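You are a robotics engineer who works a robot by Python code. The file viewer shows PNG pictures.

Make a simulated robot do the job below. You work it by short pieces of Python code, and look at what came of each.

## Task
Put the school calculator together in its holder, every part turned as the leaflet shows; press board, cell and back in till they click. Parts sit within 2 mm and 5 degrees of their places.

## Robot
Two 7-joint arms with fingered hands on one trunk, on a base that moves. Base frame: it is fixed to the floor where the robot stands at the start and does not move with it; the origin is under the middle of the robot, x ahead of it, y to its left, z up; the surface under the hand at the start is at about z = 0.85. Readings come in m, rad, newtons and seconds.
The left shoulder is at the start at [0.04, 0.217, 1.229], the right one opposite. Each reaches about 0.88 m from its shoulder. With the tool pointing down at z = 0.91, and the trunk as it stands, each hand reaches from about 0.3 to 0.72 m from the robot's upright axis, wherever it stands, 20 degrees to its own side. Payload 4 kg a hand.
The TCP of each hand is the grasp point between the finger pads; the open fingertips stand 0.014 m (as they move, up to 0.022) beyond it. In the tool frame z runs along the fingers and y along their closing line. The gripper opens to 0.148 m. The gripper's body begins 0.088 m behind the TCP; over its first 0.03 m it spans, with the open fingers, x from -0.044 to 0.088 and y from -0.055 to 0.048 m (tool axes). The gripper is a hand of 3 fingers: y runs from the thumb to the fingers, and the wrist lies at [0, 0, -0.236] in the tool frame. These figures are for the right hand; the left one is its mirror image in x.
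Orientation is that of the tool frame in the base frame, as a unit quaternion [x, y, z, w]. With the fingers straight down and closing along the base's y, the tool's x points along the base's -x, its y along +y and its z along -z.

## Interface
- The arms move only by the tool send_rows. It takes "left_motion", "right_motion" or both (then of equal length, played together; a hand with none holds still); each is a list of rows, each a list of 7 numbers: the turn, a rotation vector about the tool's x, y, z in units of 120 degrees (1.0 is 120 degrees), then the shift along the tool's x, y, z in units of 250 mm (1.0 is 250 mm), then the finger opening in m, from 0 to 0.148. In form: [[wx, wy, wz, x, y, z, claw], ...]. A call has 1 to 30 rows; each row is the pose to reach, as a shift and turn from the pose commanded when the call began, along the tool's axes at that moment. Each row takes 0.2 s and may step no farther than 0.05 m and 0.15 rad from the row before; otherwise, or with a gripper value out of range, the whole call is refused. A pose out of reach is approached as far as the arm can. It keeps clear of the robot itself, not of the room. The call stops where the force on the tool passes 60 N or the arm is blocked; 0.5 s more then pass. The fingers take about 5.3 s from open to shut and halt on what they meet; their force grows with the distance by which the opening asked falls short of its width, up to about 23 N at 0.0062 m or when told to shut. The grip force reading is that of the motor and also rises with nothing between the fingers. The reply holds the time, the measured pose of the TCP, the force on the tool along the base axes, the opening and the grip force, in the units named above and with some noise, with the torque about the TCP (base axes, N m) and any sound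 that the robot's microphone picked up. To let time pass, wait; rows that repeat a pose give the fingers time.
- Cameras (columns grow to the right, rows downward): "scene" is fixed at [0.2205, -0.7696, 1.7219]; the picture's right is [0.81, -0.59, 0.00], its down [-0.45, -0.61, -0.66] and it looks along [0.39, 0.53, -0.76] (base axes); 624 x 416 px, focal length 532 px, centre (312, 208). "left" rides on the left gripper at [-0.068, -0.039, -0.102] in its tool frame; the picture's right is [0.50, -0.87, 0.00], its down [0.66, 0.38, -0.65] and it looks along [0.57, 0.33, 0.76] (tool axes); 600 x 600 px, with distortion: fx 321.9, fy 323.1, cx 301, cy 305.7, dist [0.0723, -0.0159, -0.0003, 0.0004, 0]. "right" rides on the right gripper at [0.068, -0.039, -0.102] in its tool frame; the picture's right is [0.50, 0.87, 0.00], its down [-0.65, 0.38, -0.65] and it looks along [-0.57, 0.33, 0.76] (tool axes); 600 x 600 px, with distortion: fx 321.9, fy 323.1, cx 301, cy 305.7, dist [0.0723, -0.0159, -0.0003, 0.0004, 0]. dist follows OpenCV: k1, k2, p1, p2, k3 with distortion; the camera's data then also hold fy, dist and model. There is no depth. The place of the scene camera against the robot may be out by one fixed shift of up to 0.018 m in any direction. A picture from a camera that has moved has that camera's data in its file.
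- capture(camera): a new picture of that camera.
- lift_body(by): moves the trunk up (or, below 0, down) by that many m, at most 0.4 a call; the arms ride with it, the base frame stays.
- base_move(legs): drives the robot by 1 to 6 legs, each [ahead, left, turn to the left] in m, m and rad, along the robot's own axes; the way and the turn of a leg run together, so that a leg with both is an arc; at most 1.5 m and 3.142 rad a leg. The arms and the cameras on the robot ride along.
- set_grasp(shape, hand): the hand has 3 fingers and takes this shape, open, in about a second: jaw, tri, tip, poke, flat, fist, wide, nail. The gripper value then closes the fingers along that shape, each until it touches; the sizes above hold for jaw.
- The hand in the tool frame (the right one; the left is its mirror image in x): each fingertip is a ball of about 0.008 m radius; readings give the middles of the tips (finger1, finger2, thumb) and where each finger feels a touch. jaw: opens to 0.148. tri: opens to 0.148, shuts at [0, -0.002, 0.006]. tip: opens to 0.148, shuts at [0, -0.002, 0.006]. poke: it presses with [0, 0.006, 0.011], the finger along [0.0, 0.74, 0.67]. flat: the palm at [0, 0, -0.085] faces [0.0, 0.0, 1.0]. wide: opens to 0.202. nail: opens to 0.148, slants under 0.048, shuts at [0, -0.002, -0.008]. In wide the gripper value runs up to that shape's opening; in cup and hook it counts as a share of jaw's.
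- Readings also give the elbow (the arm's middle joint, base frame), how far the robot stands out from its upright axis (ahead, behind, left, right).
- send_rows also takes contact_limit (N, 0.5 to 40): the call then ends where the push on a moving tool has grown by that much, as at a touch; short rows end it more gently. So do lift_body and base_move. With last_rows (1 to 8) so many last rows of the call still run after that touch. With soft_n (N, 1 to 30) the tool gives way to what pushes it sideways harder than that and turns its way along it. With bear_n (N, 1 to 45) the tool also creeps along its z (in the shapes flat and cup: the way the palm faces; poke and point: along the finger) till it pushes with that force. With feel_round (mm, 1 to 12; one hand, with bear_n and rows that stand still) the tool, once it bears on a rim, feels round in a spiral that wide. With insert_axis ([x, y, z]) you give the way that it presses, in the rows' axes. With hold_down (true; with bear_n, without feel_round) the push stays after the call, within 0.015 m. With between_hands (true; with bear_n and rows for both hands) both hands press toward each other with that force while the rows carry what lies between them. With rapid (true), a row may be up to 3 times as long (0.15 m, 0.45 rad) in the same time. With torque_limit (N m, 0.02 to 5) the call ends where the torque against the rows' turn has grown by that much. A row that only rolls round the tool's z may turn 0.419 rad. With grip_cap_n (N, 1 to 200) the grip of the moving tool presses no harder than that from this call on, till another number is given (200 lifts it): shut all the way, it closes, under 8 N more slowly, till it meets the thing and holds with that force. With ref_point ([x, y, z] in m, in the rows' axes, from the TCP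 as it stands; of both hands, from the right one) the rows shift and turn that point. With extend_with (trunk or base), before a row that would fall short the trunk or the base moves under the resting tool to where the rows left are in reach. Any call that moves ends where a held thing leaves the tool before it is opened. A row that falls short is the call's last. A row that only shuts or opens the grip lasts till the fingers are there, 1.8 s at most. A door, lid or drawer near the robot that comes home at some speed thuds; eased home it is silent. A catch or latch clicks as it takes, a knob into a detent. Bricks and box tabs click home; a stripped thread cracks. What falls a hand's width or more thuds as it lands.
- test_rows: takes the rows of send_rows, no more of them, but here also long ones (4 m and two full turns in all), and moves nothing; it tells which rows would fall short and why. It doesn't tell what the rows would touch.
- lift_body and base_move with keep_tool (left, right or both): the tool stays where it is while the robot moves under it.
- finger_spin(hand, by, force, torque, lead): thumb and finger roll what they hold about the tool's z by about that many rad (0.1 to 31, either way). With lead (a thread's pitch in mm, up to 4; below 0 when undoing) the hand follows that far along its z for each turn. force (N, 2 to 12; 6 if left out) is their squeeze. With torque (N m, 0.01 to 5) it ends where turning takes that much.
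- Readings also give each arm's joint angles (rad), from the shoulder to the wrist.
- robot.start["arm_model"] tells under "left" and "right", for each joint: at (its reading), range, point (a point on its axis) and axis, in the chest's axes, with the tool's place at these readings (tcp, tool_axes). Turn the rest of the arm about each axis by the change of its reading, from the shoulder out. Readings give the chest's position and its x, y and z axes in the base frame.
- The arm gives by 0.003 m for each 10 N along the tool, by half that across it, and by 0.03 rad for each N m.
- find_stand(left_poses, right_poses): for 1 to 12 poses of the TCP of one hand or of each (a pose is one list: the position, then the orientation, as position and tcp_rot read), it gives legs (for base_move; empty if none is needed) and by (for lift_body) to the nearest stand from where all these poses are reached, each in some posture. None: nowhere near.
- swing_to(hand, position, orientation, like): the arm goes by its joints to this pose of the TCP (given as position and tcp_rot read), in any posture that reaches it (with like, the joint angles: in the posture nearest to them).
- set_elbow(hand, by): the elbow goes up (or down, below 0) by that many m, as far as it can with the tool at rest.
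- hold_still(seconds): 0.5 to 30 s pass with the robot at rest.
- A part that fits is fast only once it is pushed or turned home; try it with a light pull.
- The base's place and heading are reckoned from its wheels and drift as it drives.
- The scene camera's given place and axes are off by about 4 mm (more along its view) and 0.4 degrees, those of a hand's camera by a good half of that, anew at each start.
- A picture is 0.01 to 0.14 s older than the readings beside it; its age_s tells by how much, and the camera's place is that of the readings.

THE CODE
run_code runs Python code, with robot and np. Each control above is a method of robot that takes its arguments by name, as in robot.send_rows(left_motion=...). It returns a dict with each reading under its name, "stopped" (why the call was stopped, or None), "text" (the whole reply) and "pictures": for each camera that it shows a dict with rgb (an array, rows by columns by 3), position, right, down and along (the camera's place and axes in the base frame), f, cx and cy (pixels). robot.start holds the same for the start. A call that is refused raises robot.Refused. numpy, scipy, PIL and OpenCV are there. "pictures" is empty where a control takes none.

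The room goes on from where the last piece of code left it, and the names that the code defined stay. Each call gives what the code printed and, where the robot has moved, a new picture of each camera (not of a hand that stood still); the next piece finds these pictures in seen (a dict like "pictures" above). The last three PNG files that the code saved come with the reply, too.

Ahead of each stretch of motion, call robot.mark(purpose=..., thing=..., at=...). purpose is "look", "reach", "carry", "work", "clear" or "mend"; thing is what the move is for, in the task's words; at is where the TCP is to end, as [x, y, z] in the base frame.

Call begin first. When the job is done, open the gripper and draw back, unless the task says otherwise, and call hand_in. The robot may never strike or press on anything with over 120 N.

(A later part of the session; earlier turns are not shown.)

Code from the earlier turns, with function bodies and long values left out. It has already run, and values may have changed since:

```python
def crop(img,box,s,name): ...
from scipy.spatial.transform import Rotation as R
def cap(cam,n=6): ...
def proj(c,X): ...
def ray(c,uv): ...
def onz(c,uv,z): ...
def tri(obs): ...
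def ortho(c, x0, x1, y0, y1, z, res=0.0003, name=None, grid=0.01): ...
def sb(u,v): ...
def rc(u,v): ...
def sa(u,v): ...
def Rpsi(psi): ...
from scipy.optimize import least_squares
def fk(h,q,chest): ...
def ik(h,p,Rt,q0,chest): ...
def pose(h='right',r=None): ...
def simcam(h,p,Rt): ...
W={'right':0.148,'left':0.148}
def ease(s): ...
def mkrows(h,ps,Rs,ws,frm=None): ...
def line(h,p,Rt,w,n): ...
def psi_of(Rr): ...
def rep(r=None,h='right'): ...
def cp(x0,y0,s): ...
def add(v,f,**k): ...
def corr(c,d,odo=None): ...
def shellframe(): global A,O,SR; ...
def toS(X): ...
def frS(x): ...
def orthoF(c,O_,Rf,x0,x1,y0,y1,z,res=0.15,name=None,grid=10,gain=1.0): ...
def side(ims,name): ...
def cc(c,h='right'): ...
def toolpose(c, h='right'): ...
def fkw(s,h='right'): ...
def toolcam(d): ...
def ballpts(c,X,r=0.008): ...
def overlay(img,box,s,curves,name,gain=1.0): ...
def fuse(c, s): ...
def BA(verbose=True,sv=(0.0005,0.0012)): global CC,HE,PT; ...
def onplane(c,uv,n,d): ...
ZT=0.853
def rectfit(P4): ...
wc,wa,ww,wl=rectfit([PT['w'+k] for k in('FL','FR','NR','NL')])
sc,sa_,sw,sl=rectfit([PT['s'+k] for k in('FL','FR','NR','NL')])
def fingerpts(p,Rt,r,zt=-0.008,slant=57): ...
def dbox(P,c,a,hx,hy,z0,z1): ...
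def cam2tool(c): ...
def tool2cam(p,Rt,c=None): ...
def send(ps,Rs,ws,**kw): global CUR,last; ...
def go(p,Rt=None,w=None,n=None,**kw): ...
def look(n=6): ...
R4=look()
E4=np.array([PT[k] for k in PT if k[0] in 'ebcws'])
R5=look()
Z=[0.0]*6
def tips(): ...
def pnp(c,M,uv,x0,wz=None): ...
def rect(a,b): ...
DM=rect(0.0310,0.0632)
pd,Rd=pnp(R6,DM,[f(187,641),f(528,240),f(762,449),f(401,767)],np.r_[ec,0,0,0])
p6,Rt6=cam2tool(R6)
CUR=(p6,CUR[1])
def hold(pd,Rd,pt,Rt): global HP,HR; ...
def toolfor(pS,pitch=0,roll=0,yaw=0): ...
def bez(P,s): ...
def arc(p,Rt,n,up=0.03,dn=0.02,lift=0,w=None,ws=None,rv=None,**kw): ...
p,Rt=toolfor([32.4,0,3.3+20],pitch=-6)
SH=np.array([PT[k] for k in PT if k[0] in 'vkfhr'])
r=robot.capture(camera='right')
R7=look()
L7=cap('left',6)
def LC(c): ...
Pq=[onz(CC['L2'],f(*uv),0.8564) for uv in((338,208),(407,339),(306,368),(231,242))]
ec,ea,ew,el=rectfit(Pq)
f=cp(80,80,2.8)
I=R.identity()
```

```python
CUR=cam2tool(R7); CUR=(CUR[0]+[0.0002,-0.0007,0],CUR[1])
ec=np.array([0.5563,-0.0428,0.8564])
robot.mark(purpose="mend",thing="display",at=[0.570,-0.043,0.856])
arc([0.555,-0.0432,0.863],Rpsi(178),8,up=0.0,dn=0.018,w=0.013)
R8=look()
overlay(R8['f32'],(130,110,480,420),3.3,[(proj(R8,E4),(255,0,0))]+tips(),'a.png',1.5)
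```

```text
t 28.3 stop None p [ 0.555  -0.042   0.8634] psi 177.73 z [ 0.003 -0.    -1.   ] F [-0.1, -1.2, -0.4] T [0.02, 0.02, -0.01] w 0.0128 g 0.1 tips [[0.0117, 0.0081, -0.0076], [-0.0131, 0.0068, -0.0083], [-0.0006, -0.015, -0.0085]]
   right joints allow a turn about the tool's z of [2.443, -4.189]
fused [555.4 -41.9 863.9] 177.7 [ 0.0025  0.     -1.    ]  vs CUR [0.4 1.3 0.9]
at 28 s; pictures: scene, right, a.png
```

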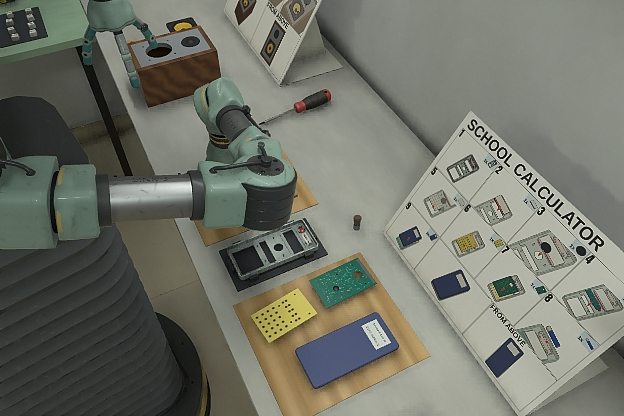

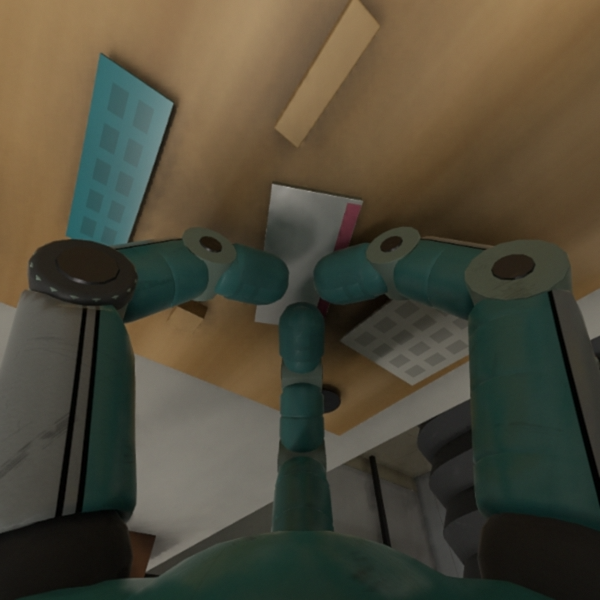

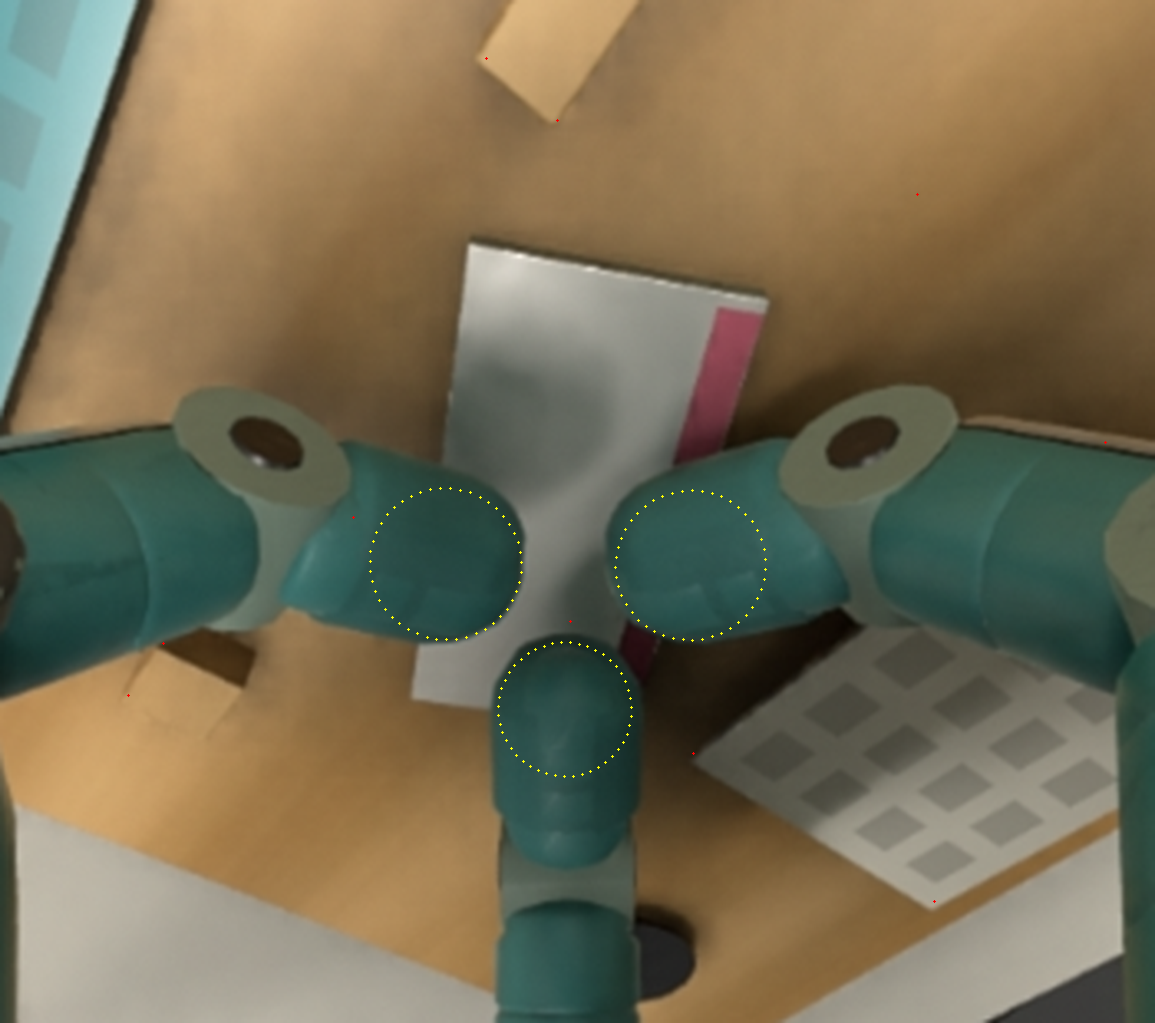

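```python
Rg=CUR[1]
send([[0.555,-0.0437,0.859]]+[[0.555,-0.0437,0.8562]]*4,[Rg]*5,[0.013]*5,bear_n=2)
go([0.570,-0.0445,0.8562],Rpsi(164),n=7,bear_n=2)
R9=look()
overlay(R9['f32'],(130,110,480,420),3.3,[(proj(R9,E4),(255,0,0))]+tips(),'a.png',1.5)
```

```text
t 29.5 stop None p [ 0.5555 -0.0429  0.8557] psi 177.73 z [ 0.004  0.001 -1.   ] F [-0.7, 0.9, 3.2] T [0.0, -0.02, -0.01] w 0.0135 g 0.1 tips [[0.0112, 0.0072, -0.0087], [-0.0118, 0.0068, -0.0076], [-0.0002, -0.0154, -0.0096]]
   left_mean force [0.14, 0.07, 0.34]
   right_mean force [-0.02, -0.28, 2.28]
   right_touch [[0.012, 0.007, -0.0017], [-0.0125, 0.0066, -0.0016], [-0.0002, -0.015, -0.0011]]
   right joints allow a turn about the tool's z of [2.443, -4.189]
t 31.6 stop None p [ 0.5693 -0.0449  0.8566] psi 163.83 z [-0.001  0.004 -1.   ] F [0.1, 0.2, 1.1] T [-0.03, 0.04, 0.0] w 0.0122 g 0.1 tips [[0.0126, 0.0069, -0.0086], [-0.0118, 0.0068, -0.0076], [-0.0001, -0.0142, -0.0082]]
   right_touch [[0.0118, 0.006, 0.0013], None, None]
   right joints allow a turn about the tool's z of [2.269, -4.363]
fused [568.8 -44.4 855.8] 163.86 [-0.0014  0.0025 -1.    ]  vs CUR [-1.2  0.1 -0.4]
at 32 s; pictures: scene, right, a.png
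```

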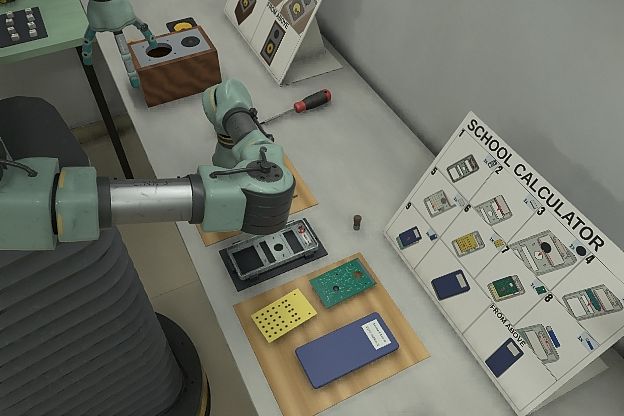

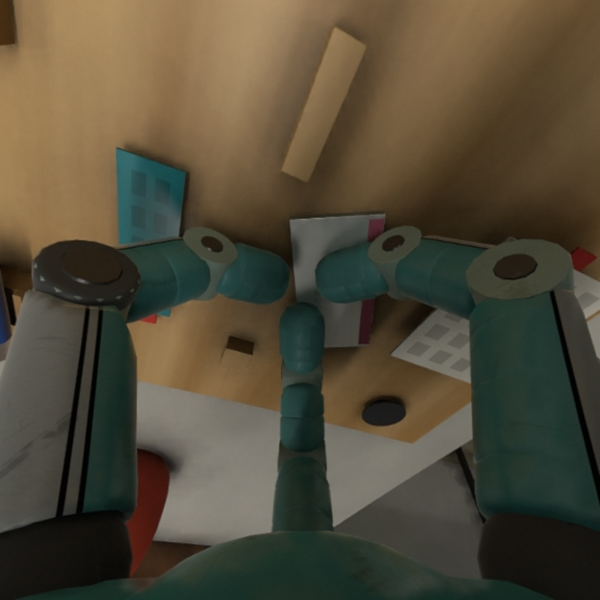

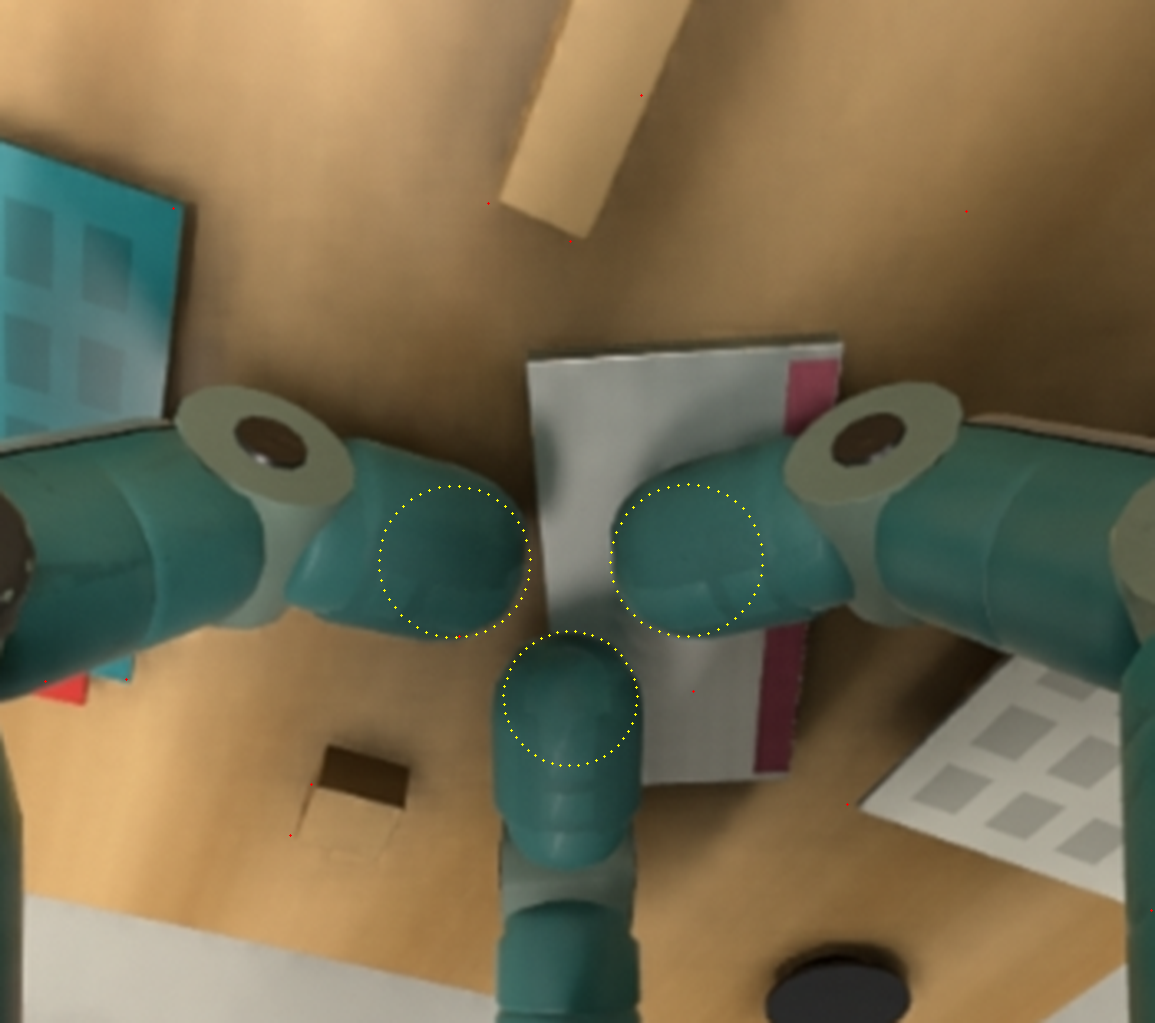

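```python
f=cp(130,110,3.3)
def fixcam(c,obs,sv=(0.001,0.002)):
    X=np.array([PT[k] if isinstance(k,str) else k for k,_ in obs]); uv=np.array([u for _,u in obs])
    s=least_squares(lambda d:np.r_[(proj(corr(c,d),X)-uv).ravel()/0.5,d[:3]/sv[0],d[3:]/sv[1]],np.zeros(6),x_scale=0.001)
    q=corr(c,s.x); print('fix',((cam2tool(q)[0]-cam2tool(c)[0])*1000).round(1),'res',(proj(q,X)-uv).round(1).tolist()); return q
R9f=fixcam(R9,[('cFL',f(499,201)),('cNL',f(583,239)),('sNR',f(185,205)),('wFL',f(859,804)),('bFR',f(319,785))])
print([onz(R9f,f(*uv),0.8564).round(4) for uv in((526,362),(843,343),(789,772))])
ec,Re=pnp(R9f,DM[1:],[f(526,362),f(843,343),f(789,772)],np.r_[ec,0,0,0.3],wz=(0.8564,0.0003,0.003))
CUR=(cam2tool(R9f)[0],CUR[1]); print(CUR[0])
ea=Re.as_euler('xyz',degrees=True)[2]
tip0=np.r_[ec[:2],ZT+0.0083]+R.from_euler('z',ea,degrees=True).apply([-0.0155-0.0085,0.002,0])
Rp=Rpsi(199)*R.from_euler('x',12,degrees=True)
f1=np.array([0.0277,0.016,-0.008]); p0=tip0-Rp.apply(f1); dpush=0.016*np.array([np.cos(.2),np.sin(.2),0])
bc=np.array([.5895,.0005]); 
def clear(p,Rt,r):
    F=fingerpts(p,Rt,r,slant=67)
    print('white',[round(dbox(q,wc,wa,ww/2,wl/2,0.861,0.866)*1000-9,1) for q in F],'smallblk',round(min(dbox(q,bc,-9.8,.006,.006,.853,.8615) for q in F)*1000-9,1),'blk',round(min(dbox(q,np.array([.5795,-.101]),-9.8,.004,.017,.853,.8615) for q in F)*1000-9,1),'teal',round(min(dbox(q,sc,sa_,sw/2,sl/2,.853,.858) for q in F)*1000-9,1),'disc',round(min(dbox(q,PT['disc'],0,.011,.011,.853,.857) for q in F)*1000-9,1),'low',[round((q[:,2].min()-ZT)*1000,1) for q in F])
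print(tip0,p0); clear(p0,Rp,0.032); clear(p0+dpush,Rp,0.032); clear(p0+[0,0,0.004],Rp,0.032)
```

```text
fix [ 1.   0.6 -0.3] res [[0.6, -0.2], [-0.1, -0.1], [-0.3, 0.3], [-0.5, 0.1], [0.1, -0.0]]
[array([ 0.5804, -0.0684,  0.8564]), array([ 0.5506, -0.0775,  0.8564]), array([ 0.5325, -0.0179,  0.8564])]
pos [556.2 -42.8 856.2] eul [-0.2 -0.1 17.1] rms 0.39 sd [0.1 0.1 0.2] [0.2 0.2 0.2]
[ 0.56977355 -0.04383154  0.85548369]
[ 0.53267538 -0.04791087  0.8613    ] [ 0.54002753 -0.01608323  0.85680141]
white [np.float64(0.2), np.float64(16.1), np.float64(35.6)] smallblk 7.5 blk 44.7 teal 35.7 disc 2.2 low [np.float64(8.3), np.float64(8.3), np.float64(18.3)]
white [np.float64(14.8), np.float64(22.5), np.float64(51.2)] smallblk 0.8 blk 30.9 teal 27.1 disc 1.0 low [np.float64(8.3), np.float64(8.3), np.float64(18.3)]
white [np.float64(0.9), np.float64(16.1), np.float64(36.2)] smallblk 10.7 blk 45.3 teal 38.3 disc 5.8 low [np.float64(12.3), np.float64(12.3), np.float64(22.3)]
at 32 s; pictures: none, as the robot has not moved
```

```python
tip0=np.r_[ec[:2],ZT+0.0080]+R.from_euler('z',ea,degrees=True).apply([-0.0155-0.0083,0.001,0])
Rp=Rpsi(204)*R.from_euler('x',12.5,degrees=True); p0=tip0-Rp.apply(f1); dpush=0.0155*np.array([np.cos(.15),np.sin(.15),0])
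clear(p0,Rp,0.032); clear(p0+dpush,Rp,0.032)
robot.mark(purpose="mend",thing="display",at=[float(x) for x in p0+dpush])
arc(p0+[0,0,0.008],Rp,10,up=0.02,dn=0.02,lift=1,w=0.048,ws=[0.013])
R10=look()
overlay(R10['f32'],(130,110,480,420),3.3,[(proj(R10,E4),(255,0,0))]+tips(),'a.png',1.5)
```

```text
white [np.float64(1.8), np.float64(12.7), np.float64(33.4)] smallblk 10.0 blk 42.0 teal 40.2 disc 4.0 low [np.float64(8.0), np.float64(8.0), np.float64(18.4)]
white [np.float64(16.3), np.float64(18.1), np.float64(48.2)] smallblk 1.3 blk 28.1 teal 31.0 disc 2.7 low [np.float64(8.0), np.float64(8.0), np.float64(18.4)]
t 34.3 stop None p [ 0.5364 -0.0155  0.8642] psi 204.06 z [ 0.197  0.088 -0.976] F [0.1, 0.2, -0.3] T [0.01, 0.01, 0.0] w 0.0489 g 0.1 tips [[0.0286, 0.0158, -0.008], [-0.028, 0.0164, -0.0085], [-0.0007, -0.032, -0.0083]]
   right joints allow a turn about the tool's z of [2.618, -4.538]
fused [537.4 -15.8 863.9] 204.01 [ 0.1965  0.0873 -0.9766]  vs CUR [-0.4  0.7 -0.7]
at 34 s; pictures: scene, right, a.png
```

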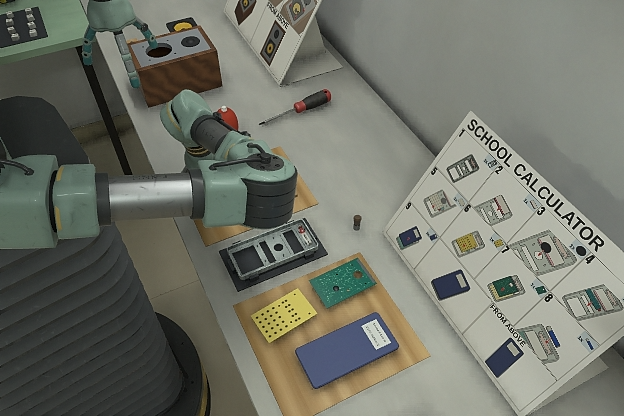

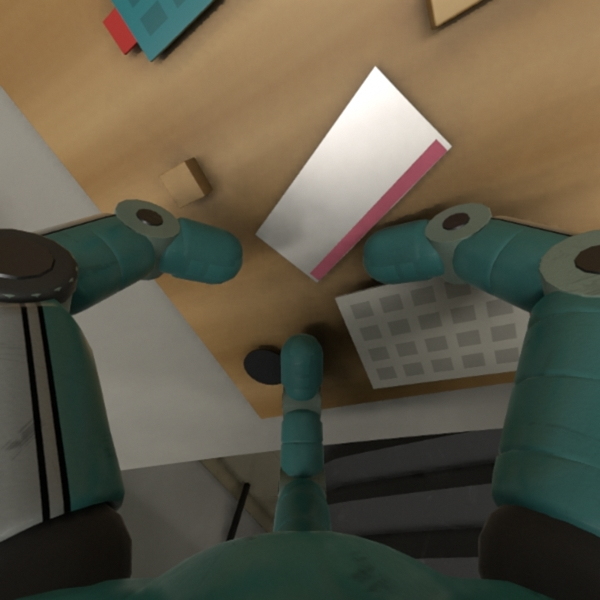

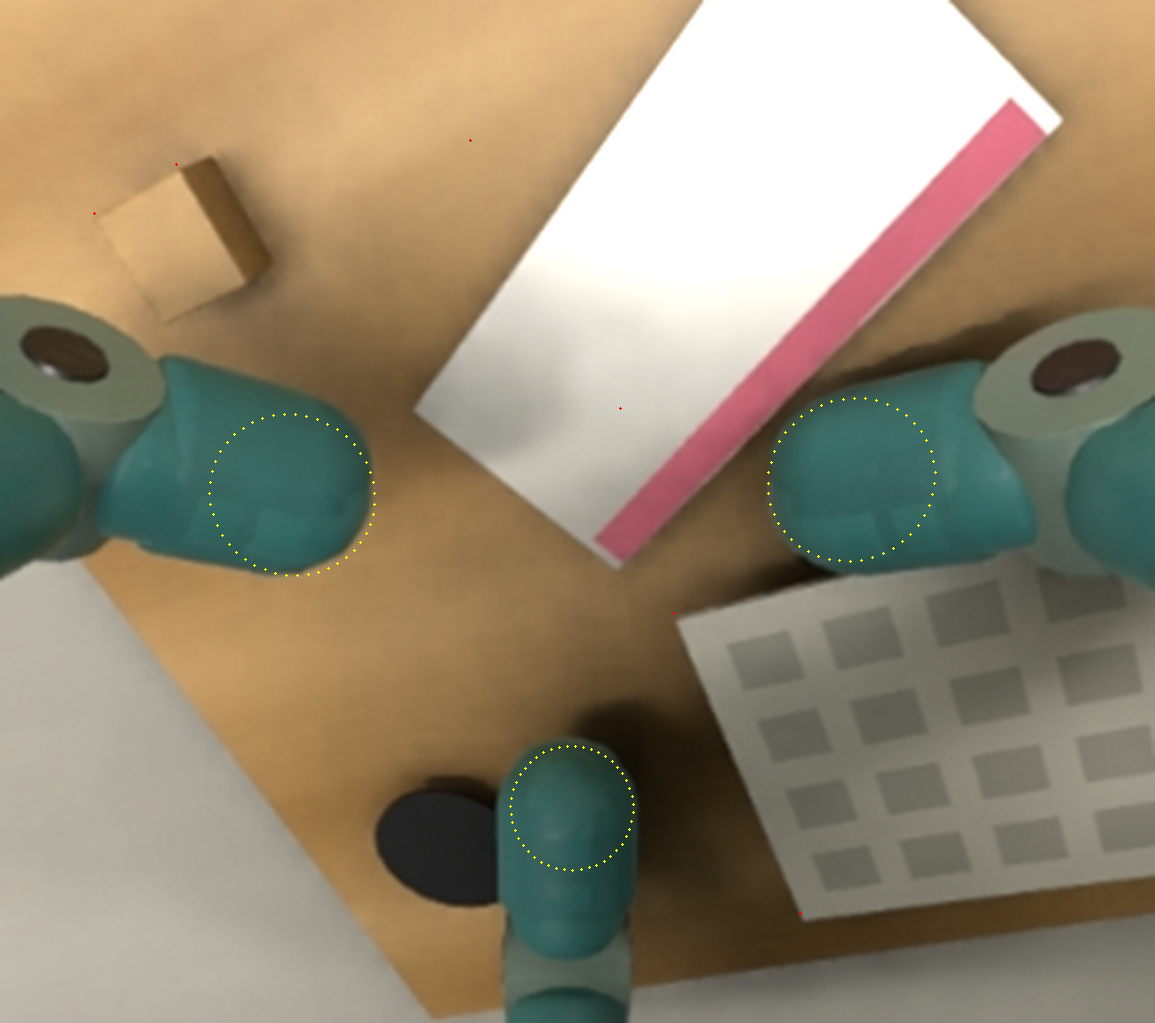

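```python
R10f=fixcam(R10,[('bFR',f(180,171)),('bFL',f(97,220)),('wFL',f(676,622)),('wNL',f(805,921)),('tNL',f(434,1019))])
CUR=(cam2tool(R10f)[0],CUR[1]); print(CUR[0]-p0)
ps=[p0+[0,0,0.004],p0,p0]+[p0+dpush*s for s in(.15,.35,.6,.85,1)]
send(ps,[Rp]*len(ps),[0.048]*len(ps))
R11=look()
overlay(R11['f32'],(150,40,500,400),3.2,[(proj(R11,E4),(255,0,0))]+tips(),'a.png',1.1)
```

```text
fix [ 0.7  0.1 -0.7] res [[-0.2, 0.1], [0.1, -0.0], [0.2, -0.2], [-0.2, 0.0], [0.1, -0.1]]
[0.00034093 0.00079428 0.00654815]
t 36.3 stop None p [ 0.5523 -0.015   0.8585] psi 203.97 z [ 0.196  0.086 -0.977] F [0.1, 1.2, -0.2] T [-0.03, -0.01, -0.03] w 0.0487 g 0.1 tips [[0.028, 0.0155, -0.0086], [-0.028, 0.0164, -0.0085], [-0.0007, -0.032, -0.0083]]
   right joints allow a turn about the tool's z of [2.618, -4.363]
fused [552.9 -15.5 857.8] 203.95 [ 0.1946  0.0862 -0.9771]  vs CUR [-0.1 -1.4  1.2]
at 36 s; pictures: scene, right, a.png
```

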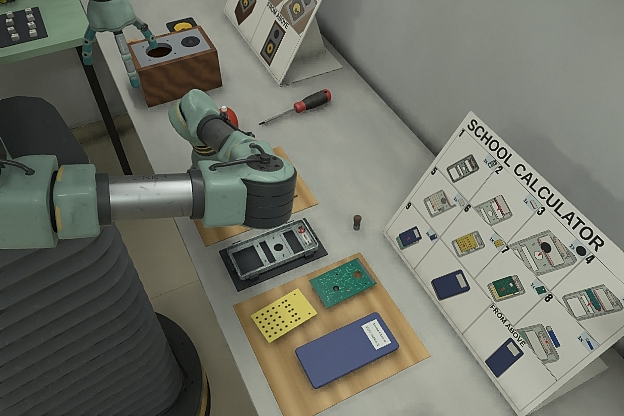

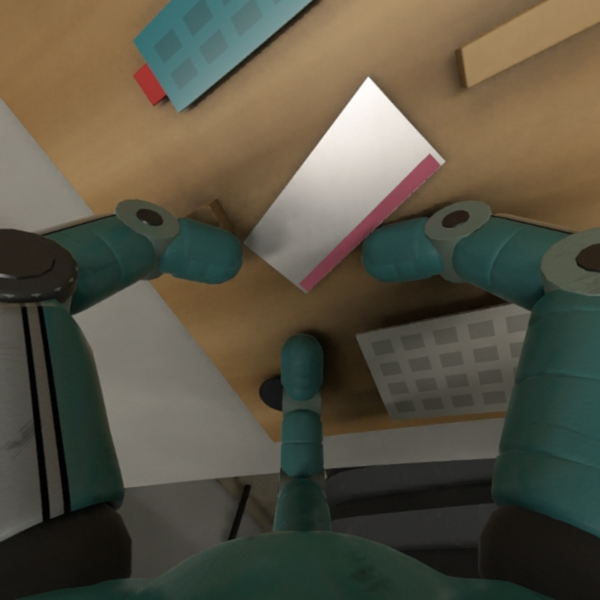

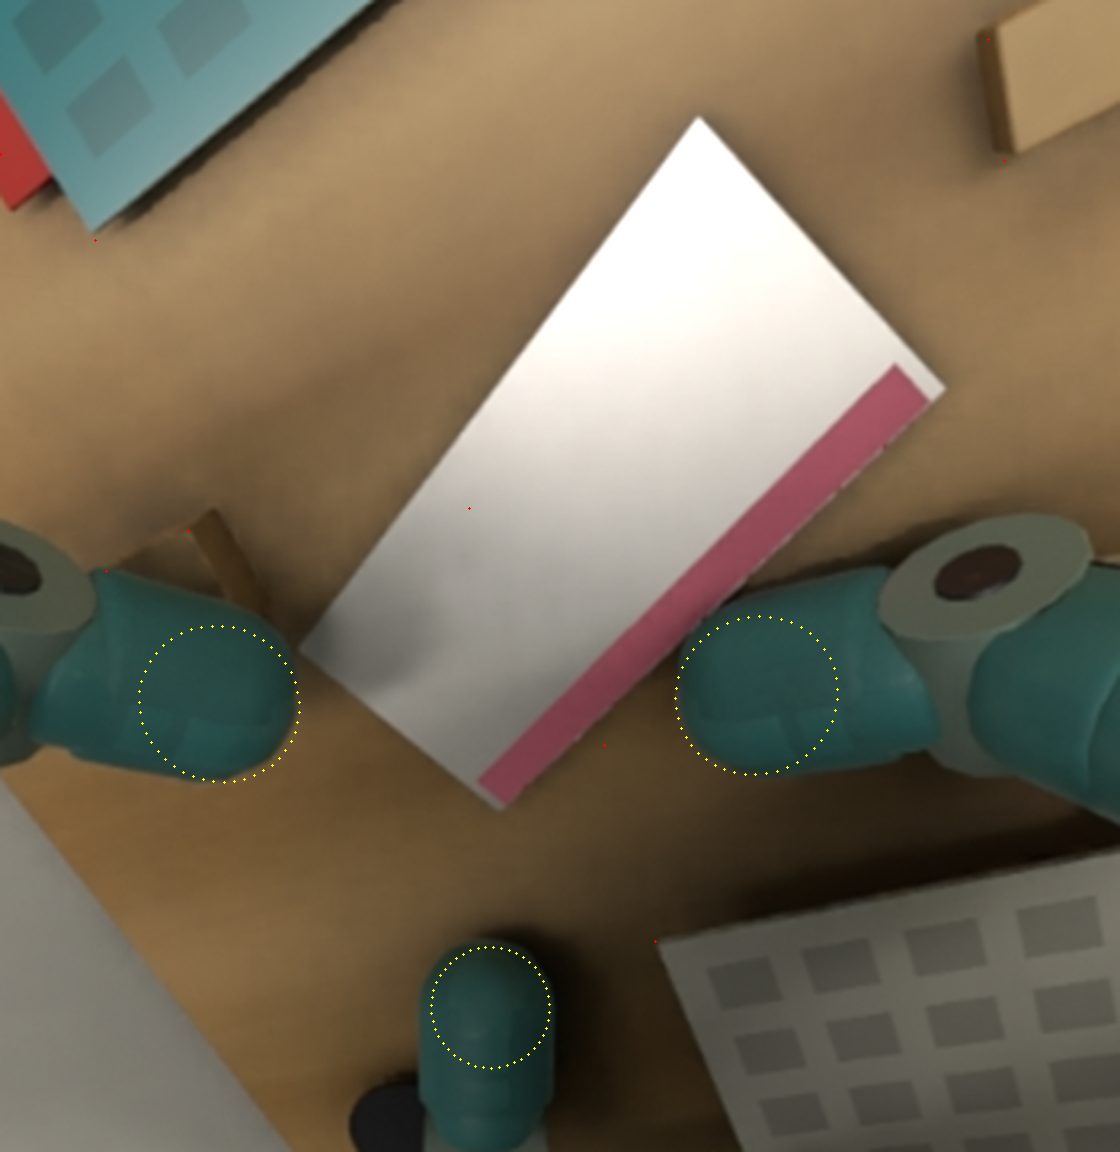

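```python
f=cp(150,40,3.2)
R11f=fixcam(R11,[('bFR',f(190,526)),('cFL',f(997,25)),('cNL',f(1016,153)),('wFL',f(657,942)),('sNL',f(93,233))])
print([onz(R11f,f(*uv),0.8564).round(4) for uv in((298,651),(698,115),(947,388),(501,811))])
ec,Re=pnp(R11f,DM,[f(298,651),f(698,115),f(947,388),f(501,811)],np.r_[ec,0,0,0.3],wz=(0.8564,0.0003,0.003))
CUR=(cam2tool(R11f)[0],CUR[1]); print(CUR[0])
ea=Re.as_euler('xyz',degrees=True)[2]
print('finger1 in display frame',Re.inv().apply(CUR[0]+CUR[1].apply(f1)-ec)*1000)
ER=R.from_euler('z',ea,degrees=True); G=np.r_[ec[:2],ZT]+ER.apply([-0.0078,0,0]); clear(G,Rpsi(180+ea),0.032)
```

```text
fix [-0.3  0.6 -0.6] res [[-0.6, 0.3], [0.5, 0.7], [-0.6, -0.8], [0.3, -0.1], [0.3, -0.1]]
[array([ 0.5771, -0.0043,  0.8564]), array([ 0.5942, -0.0654,  0.8564]), array([ 0.5642, -0.0737,  0.8564]), array([ 0.5475, -0.0128,  0.8564])]
pos [570.8 -39.1 856.5] eul [-0.  -0.  15.6] rms 0.18 sd [0.1 0.1 0.2] [0.2 0.2 0.1]
[ 0.55260447 -0.01485079  0.85720205]
finger1 in display frame [-24.0848762   -1.73894351   5.05603677]
white [np.float64(27.5), np.float64(3.8), np.float64(58.3)] smallblk 16.2 blk 16.4 teal 3.2 disc 19.3 low [np.float64(8.0), np.float64(8.0), np.float64(8.0)]
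at 36 s; pictures: none, as the robot has not moved
```

```python
robot.mark(purpose="reach",thing="display",at=[float(x) for x in G])
G=np.r_[ec[:2],ZT]+ER.apply([-0.0080,0,0]); Rg=Rpsi(180+ea)
arc(G+[0,0,0.007],Rg,7,up=0.012,dn=0.008,w=0.048)
R12=look(); DW=ec+Re.apply(DM)
overlay(R12['f32'],(130,110,480,420),3.3,[(proj(R12,DW),(255,0,0))]+tips(),'a.png',1.2)
```

```text
t 38.2 stop None p [ 0.5641 -0.0418  0.8621] psi 195.44 z [ 0.    -0.003 -1.   ] F [0.1, 0.1, 0.6] T [-0.03, 0.0, 0.01] w 0.0487 g 0.0 tips [[0.0275, 0.0166, -0.0088], [-0.028, 0.0164, -0.0085], [-0.0007, -0.032, -0.0083]]
   right joints allow a turn about the tool's z of [2.793, -3.84]
fused [563.8 -41.4 861.3] 195.42 [ 1.e-04 -4.e-03 -1.e+00]  vs CUR [ 0.7 -0.2  1.3]
at 38 s; pictures: scene, right, a.png
```

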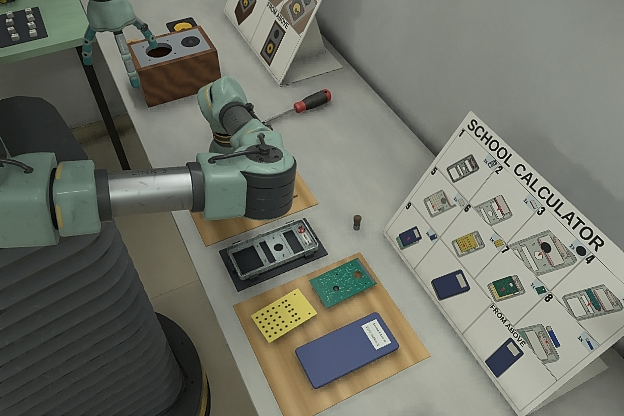

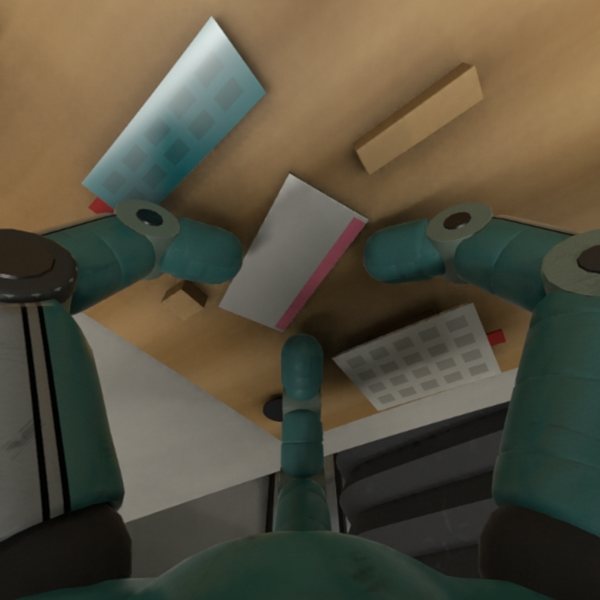

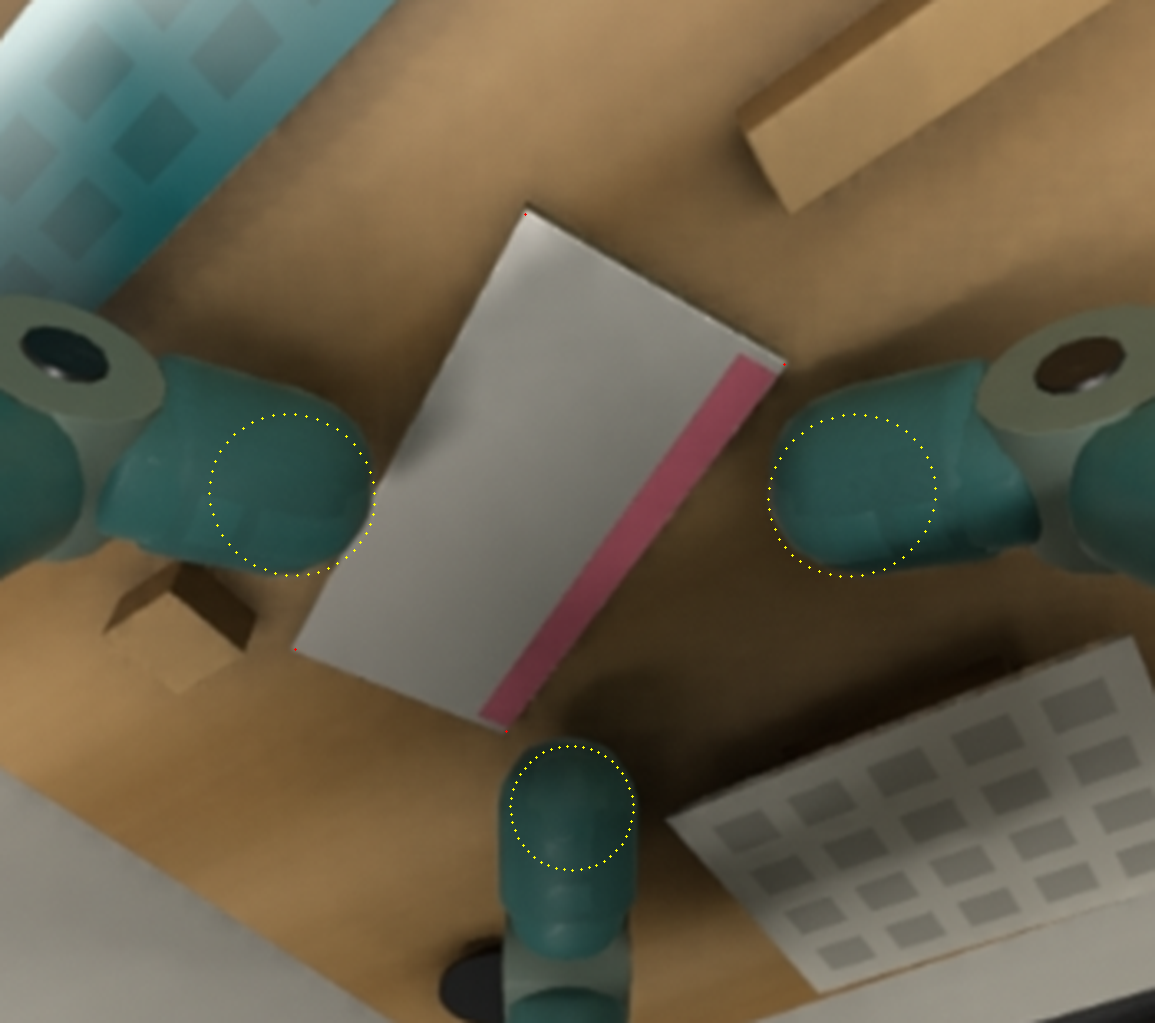

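```python
f=cp(130,110,3.3)
R12f=fixcam(R12,[(DW[0],f(292,649)),(DW[1],f(527,208)),(DW[2],f(787,362)),(DW[3],f(504,732)),('wFL',f(666,819)),('wNL',f(819,994)),('cNL',f(792,214))])
CUR=(cam2tool(R12f)[0],CUR[1]); print((CUR[0]-G)*1000)
send([G+[0,0,0.003]]+[G+[0,0,-0.0003]]*4,[Rg]*5,[0.048]*5,bear_n=2)
last=robot.send_rows(right_motion=[Z+[0.040]]*2,bear_n=2,grip_cap_n=5); rep(); W['right']=0.040
R13=look()
overlay(R13['f32'],(130,110,480,420),3.3,[(proj(R13,DW),(255,0,0))]+tips(),'a.png',1.3)
```

```text
fix [-0.7  0.7 -1.4] res [[-0.1, 0.2], [0.0, 0.3], [0.5, 0.2], [0.5, 0.6], [0.1, -0.3], [0.1, -0.5], [-0.9, -0.5]]
[0.02230221 0.50841964 6.87622133]
t 39.9 stop None p [ 0.5626 -0.0416  0.8534] psi 195.44 z [ 0.    -0.003 -1.   ] F [-0.2, 0.8, 2.3] T [0.02, 0.02, 0.03] w 0.0484 g 0.1 tips [[0.0275, 0.0153, -0.0072], [-0.027, 0.0157, -0.008], [-0.0007, -0.032, -0.0083]]
   left_mean force [0.3, -0.1, -0.14]
   right_mean force [-0.54, -0.16, 2.85]
   right_touch [None, [-0.0249, 0.0129, 0.0], None]
   right joints allow a turn about the tool's z of [2.793, -3.84]
t 41.7 stop None p [ 0.5621 -0.0415  0.8534] psi 195.28 z [ 0.002 -0.004 -1.   ] F [0.5, 0.5, 1.4] T [0.03, -0.05, 0.03] w 0.0391 g 0.5 tips [[0.0233, 0.0131, -0.0076], [-0.0229, 0.0132, -0.0092], [0.0002, -0.0287, -0.0078]]
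   left_mean force [0.02, -0.49, -0.11]
   right_mean force [0.21, 0.06, 2.31]
   right_touch [None, [-0.0221, 0.0072, -0.0018], [0.0004, -0.024, -0.0024]]
   right joints allow a turn about the tool's z of [2.793, -3.84]
fused [562.5 -42.5 853.1] 195.36 [ 0.0021 -0.0043 -1.    ]  vs CUR [-0.6 -1.2  0.4]
at 42 s; pictures: scene, right, a.png
```

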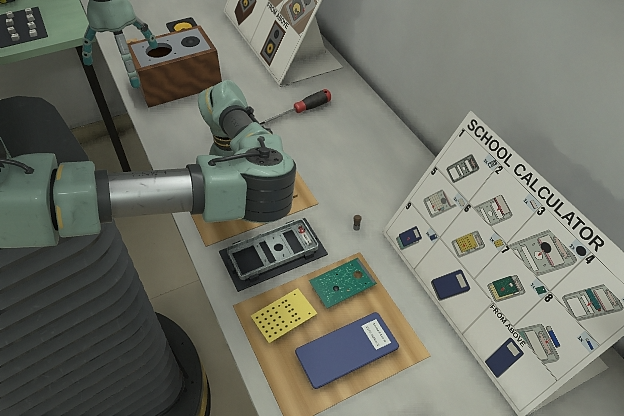

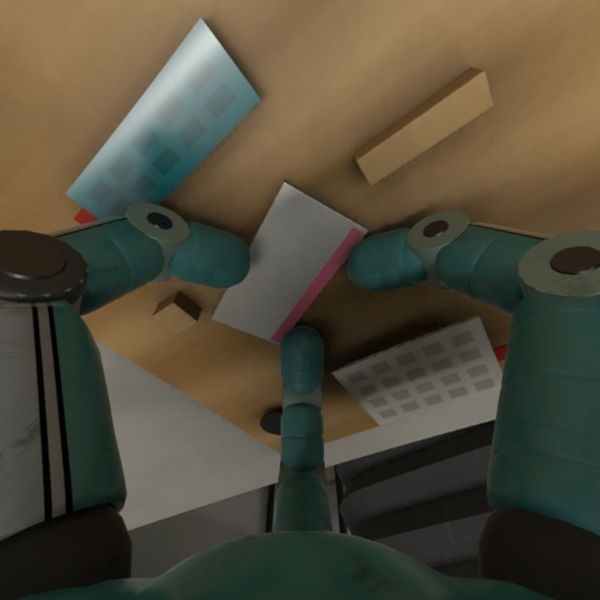

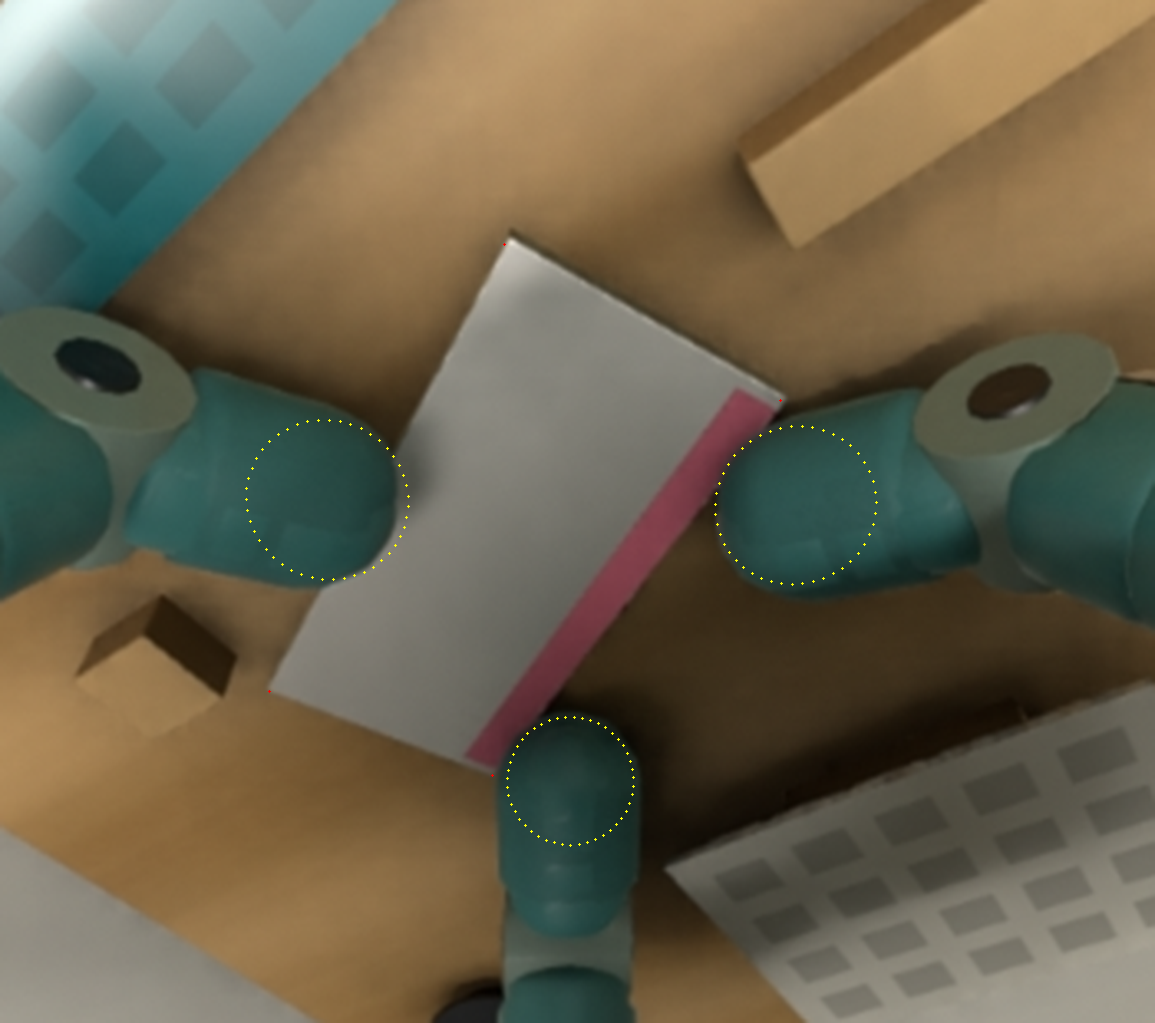

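```python
last=robot.send_rows(right_motion=[Z+[0.036]]*2,bear_n=2); rep(); W['right']=0.036
R14=look()
a=overlay(R14['f32'],(170,160,430,380),3,[(proj(R14,DW),(255,0,0))]+tips(),None,1.3)
robot.mark(purpose="carry",thing="display",at=[0.572,-0.232,0.874])
CUR=(G+[0,0,-0.0003],Rg)
send([G+[0,0,0.003],G+[0,0,0.008]],[Rg]*2,[0.036]*2)
R15=look(); L15=cap('left',6)
b=overlay(R15['f32'],(170,160,430,380),3,[(proj(R15,DW),(255,0,0))]+tips(),None,1.3)
side([a,b],'a.png'); crop(L15['rgb'],(320,310,480,470),6,'b.png')
```

```text
t 42.5 stop None p [ 0.5626 -0.0416  0.8535] psi 195.28 z [ 0.002 -0.004 -1.   ] F [-0.5, 0.7, 1.6] T [0.03, -0.02, 0.01] w 0.0372 g 5.4 tips [[0.0199, 0.0139, -0.0092], [-0.0209, 0.0138, -0.0095], [0.0002, -0.0287, -0.0078]]
   left_mean force [-0.23, 0.08, 0.03]
   right_mean force [-0.47, 0.28, 2.51]
   right_touch [[0.0173, 0.0078, -0.0015], [-0.0174, 0.0072, -0.0029], [0.0007, -0.0242, -0.0018]]
   right joints allow a turn about the tool's z of [2.793, -3.84]
fused [562.9 -41.7 853.1] 195.36 [ 0.0024 -0.0041 -1.    ]  vs CUR [-0.1 -0.5  0.4]
t 43.5 stop None p [ 0.5624 -0.0427  0.8607] psi 195.28 z [ 0.002 -0.004 -1.   ] F [0.4, 0.3, 0.4] T [-0.02, 0.02, 0.0] w 0.0372 g 3.3 tips [[0.0216, 0.0143, -0.0096], [-0.0207, 0.0135, -0.0092], [0.0002, -0.0287, -0.0078]]
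   right_touch [[0.0189, 0.0069, -0.0009], [-0.0188, 0.0076, -0.0025], [0.0007, -0.0241, -0.0001]]
   right joints allow a turn about the tool's z of [2.793, -3.84]
fused [563.  -42.6 860.6] 195.41 [ 0.0013 -0.0037 -1.    ]  vs CUR [-0.  -1.4 -0.4]
at 44 s; pictures: scene, right, a.png, b.png
```

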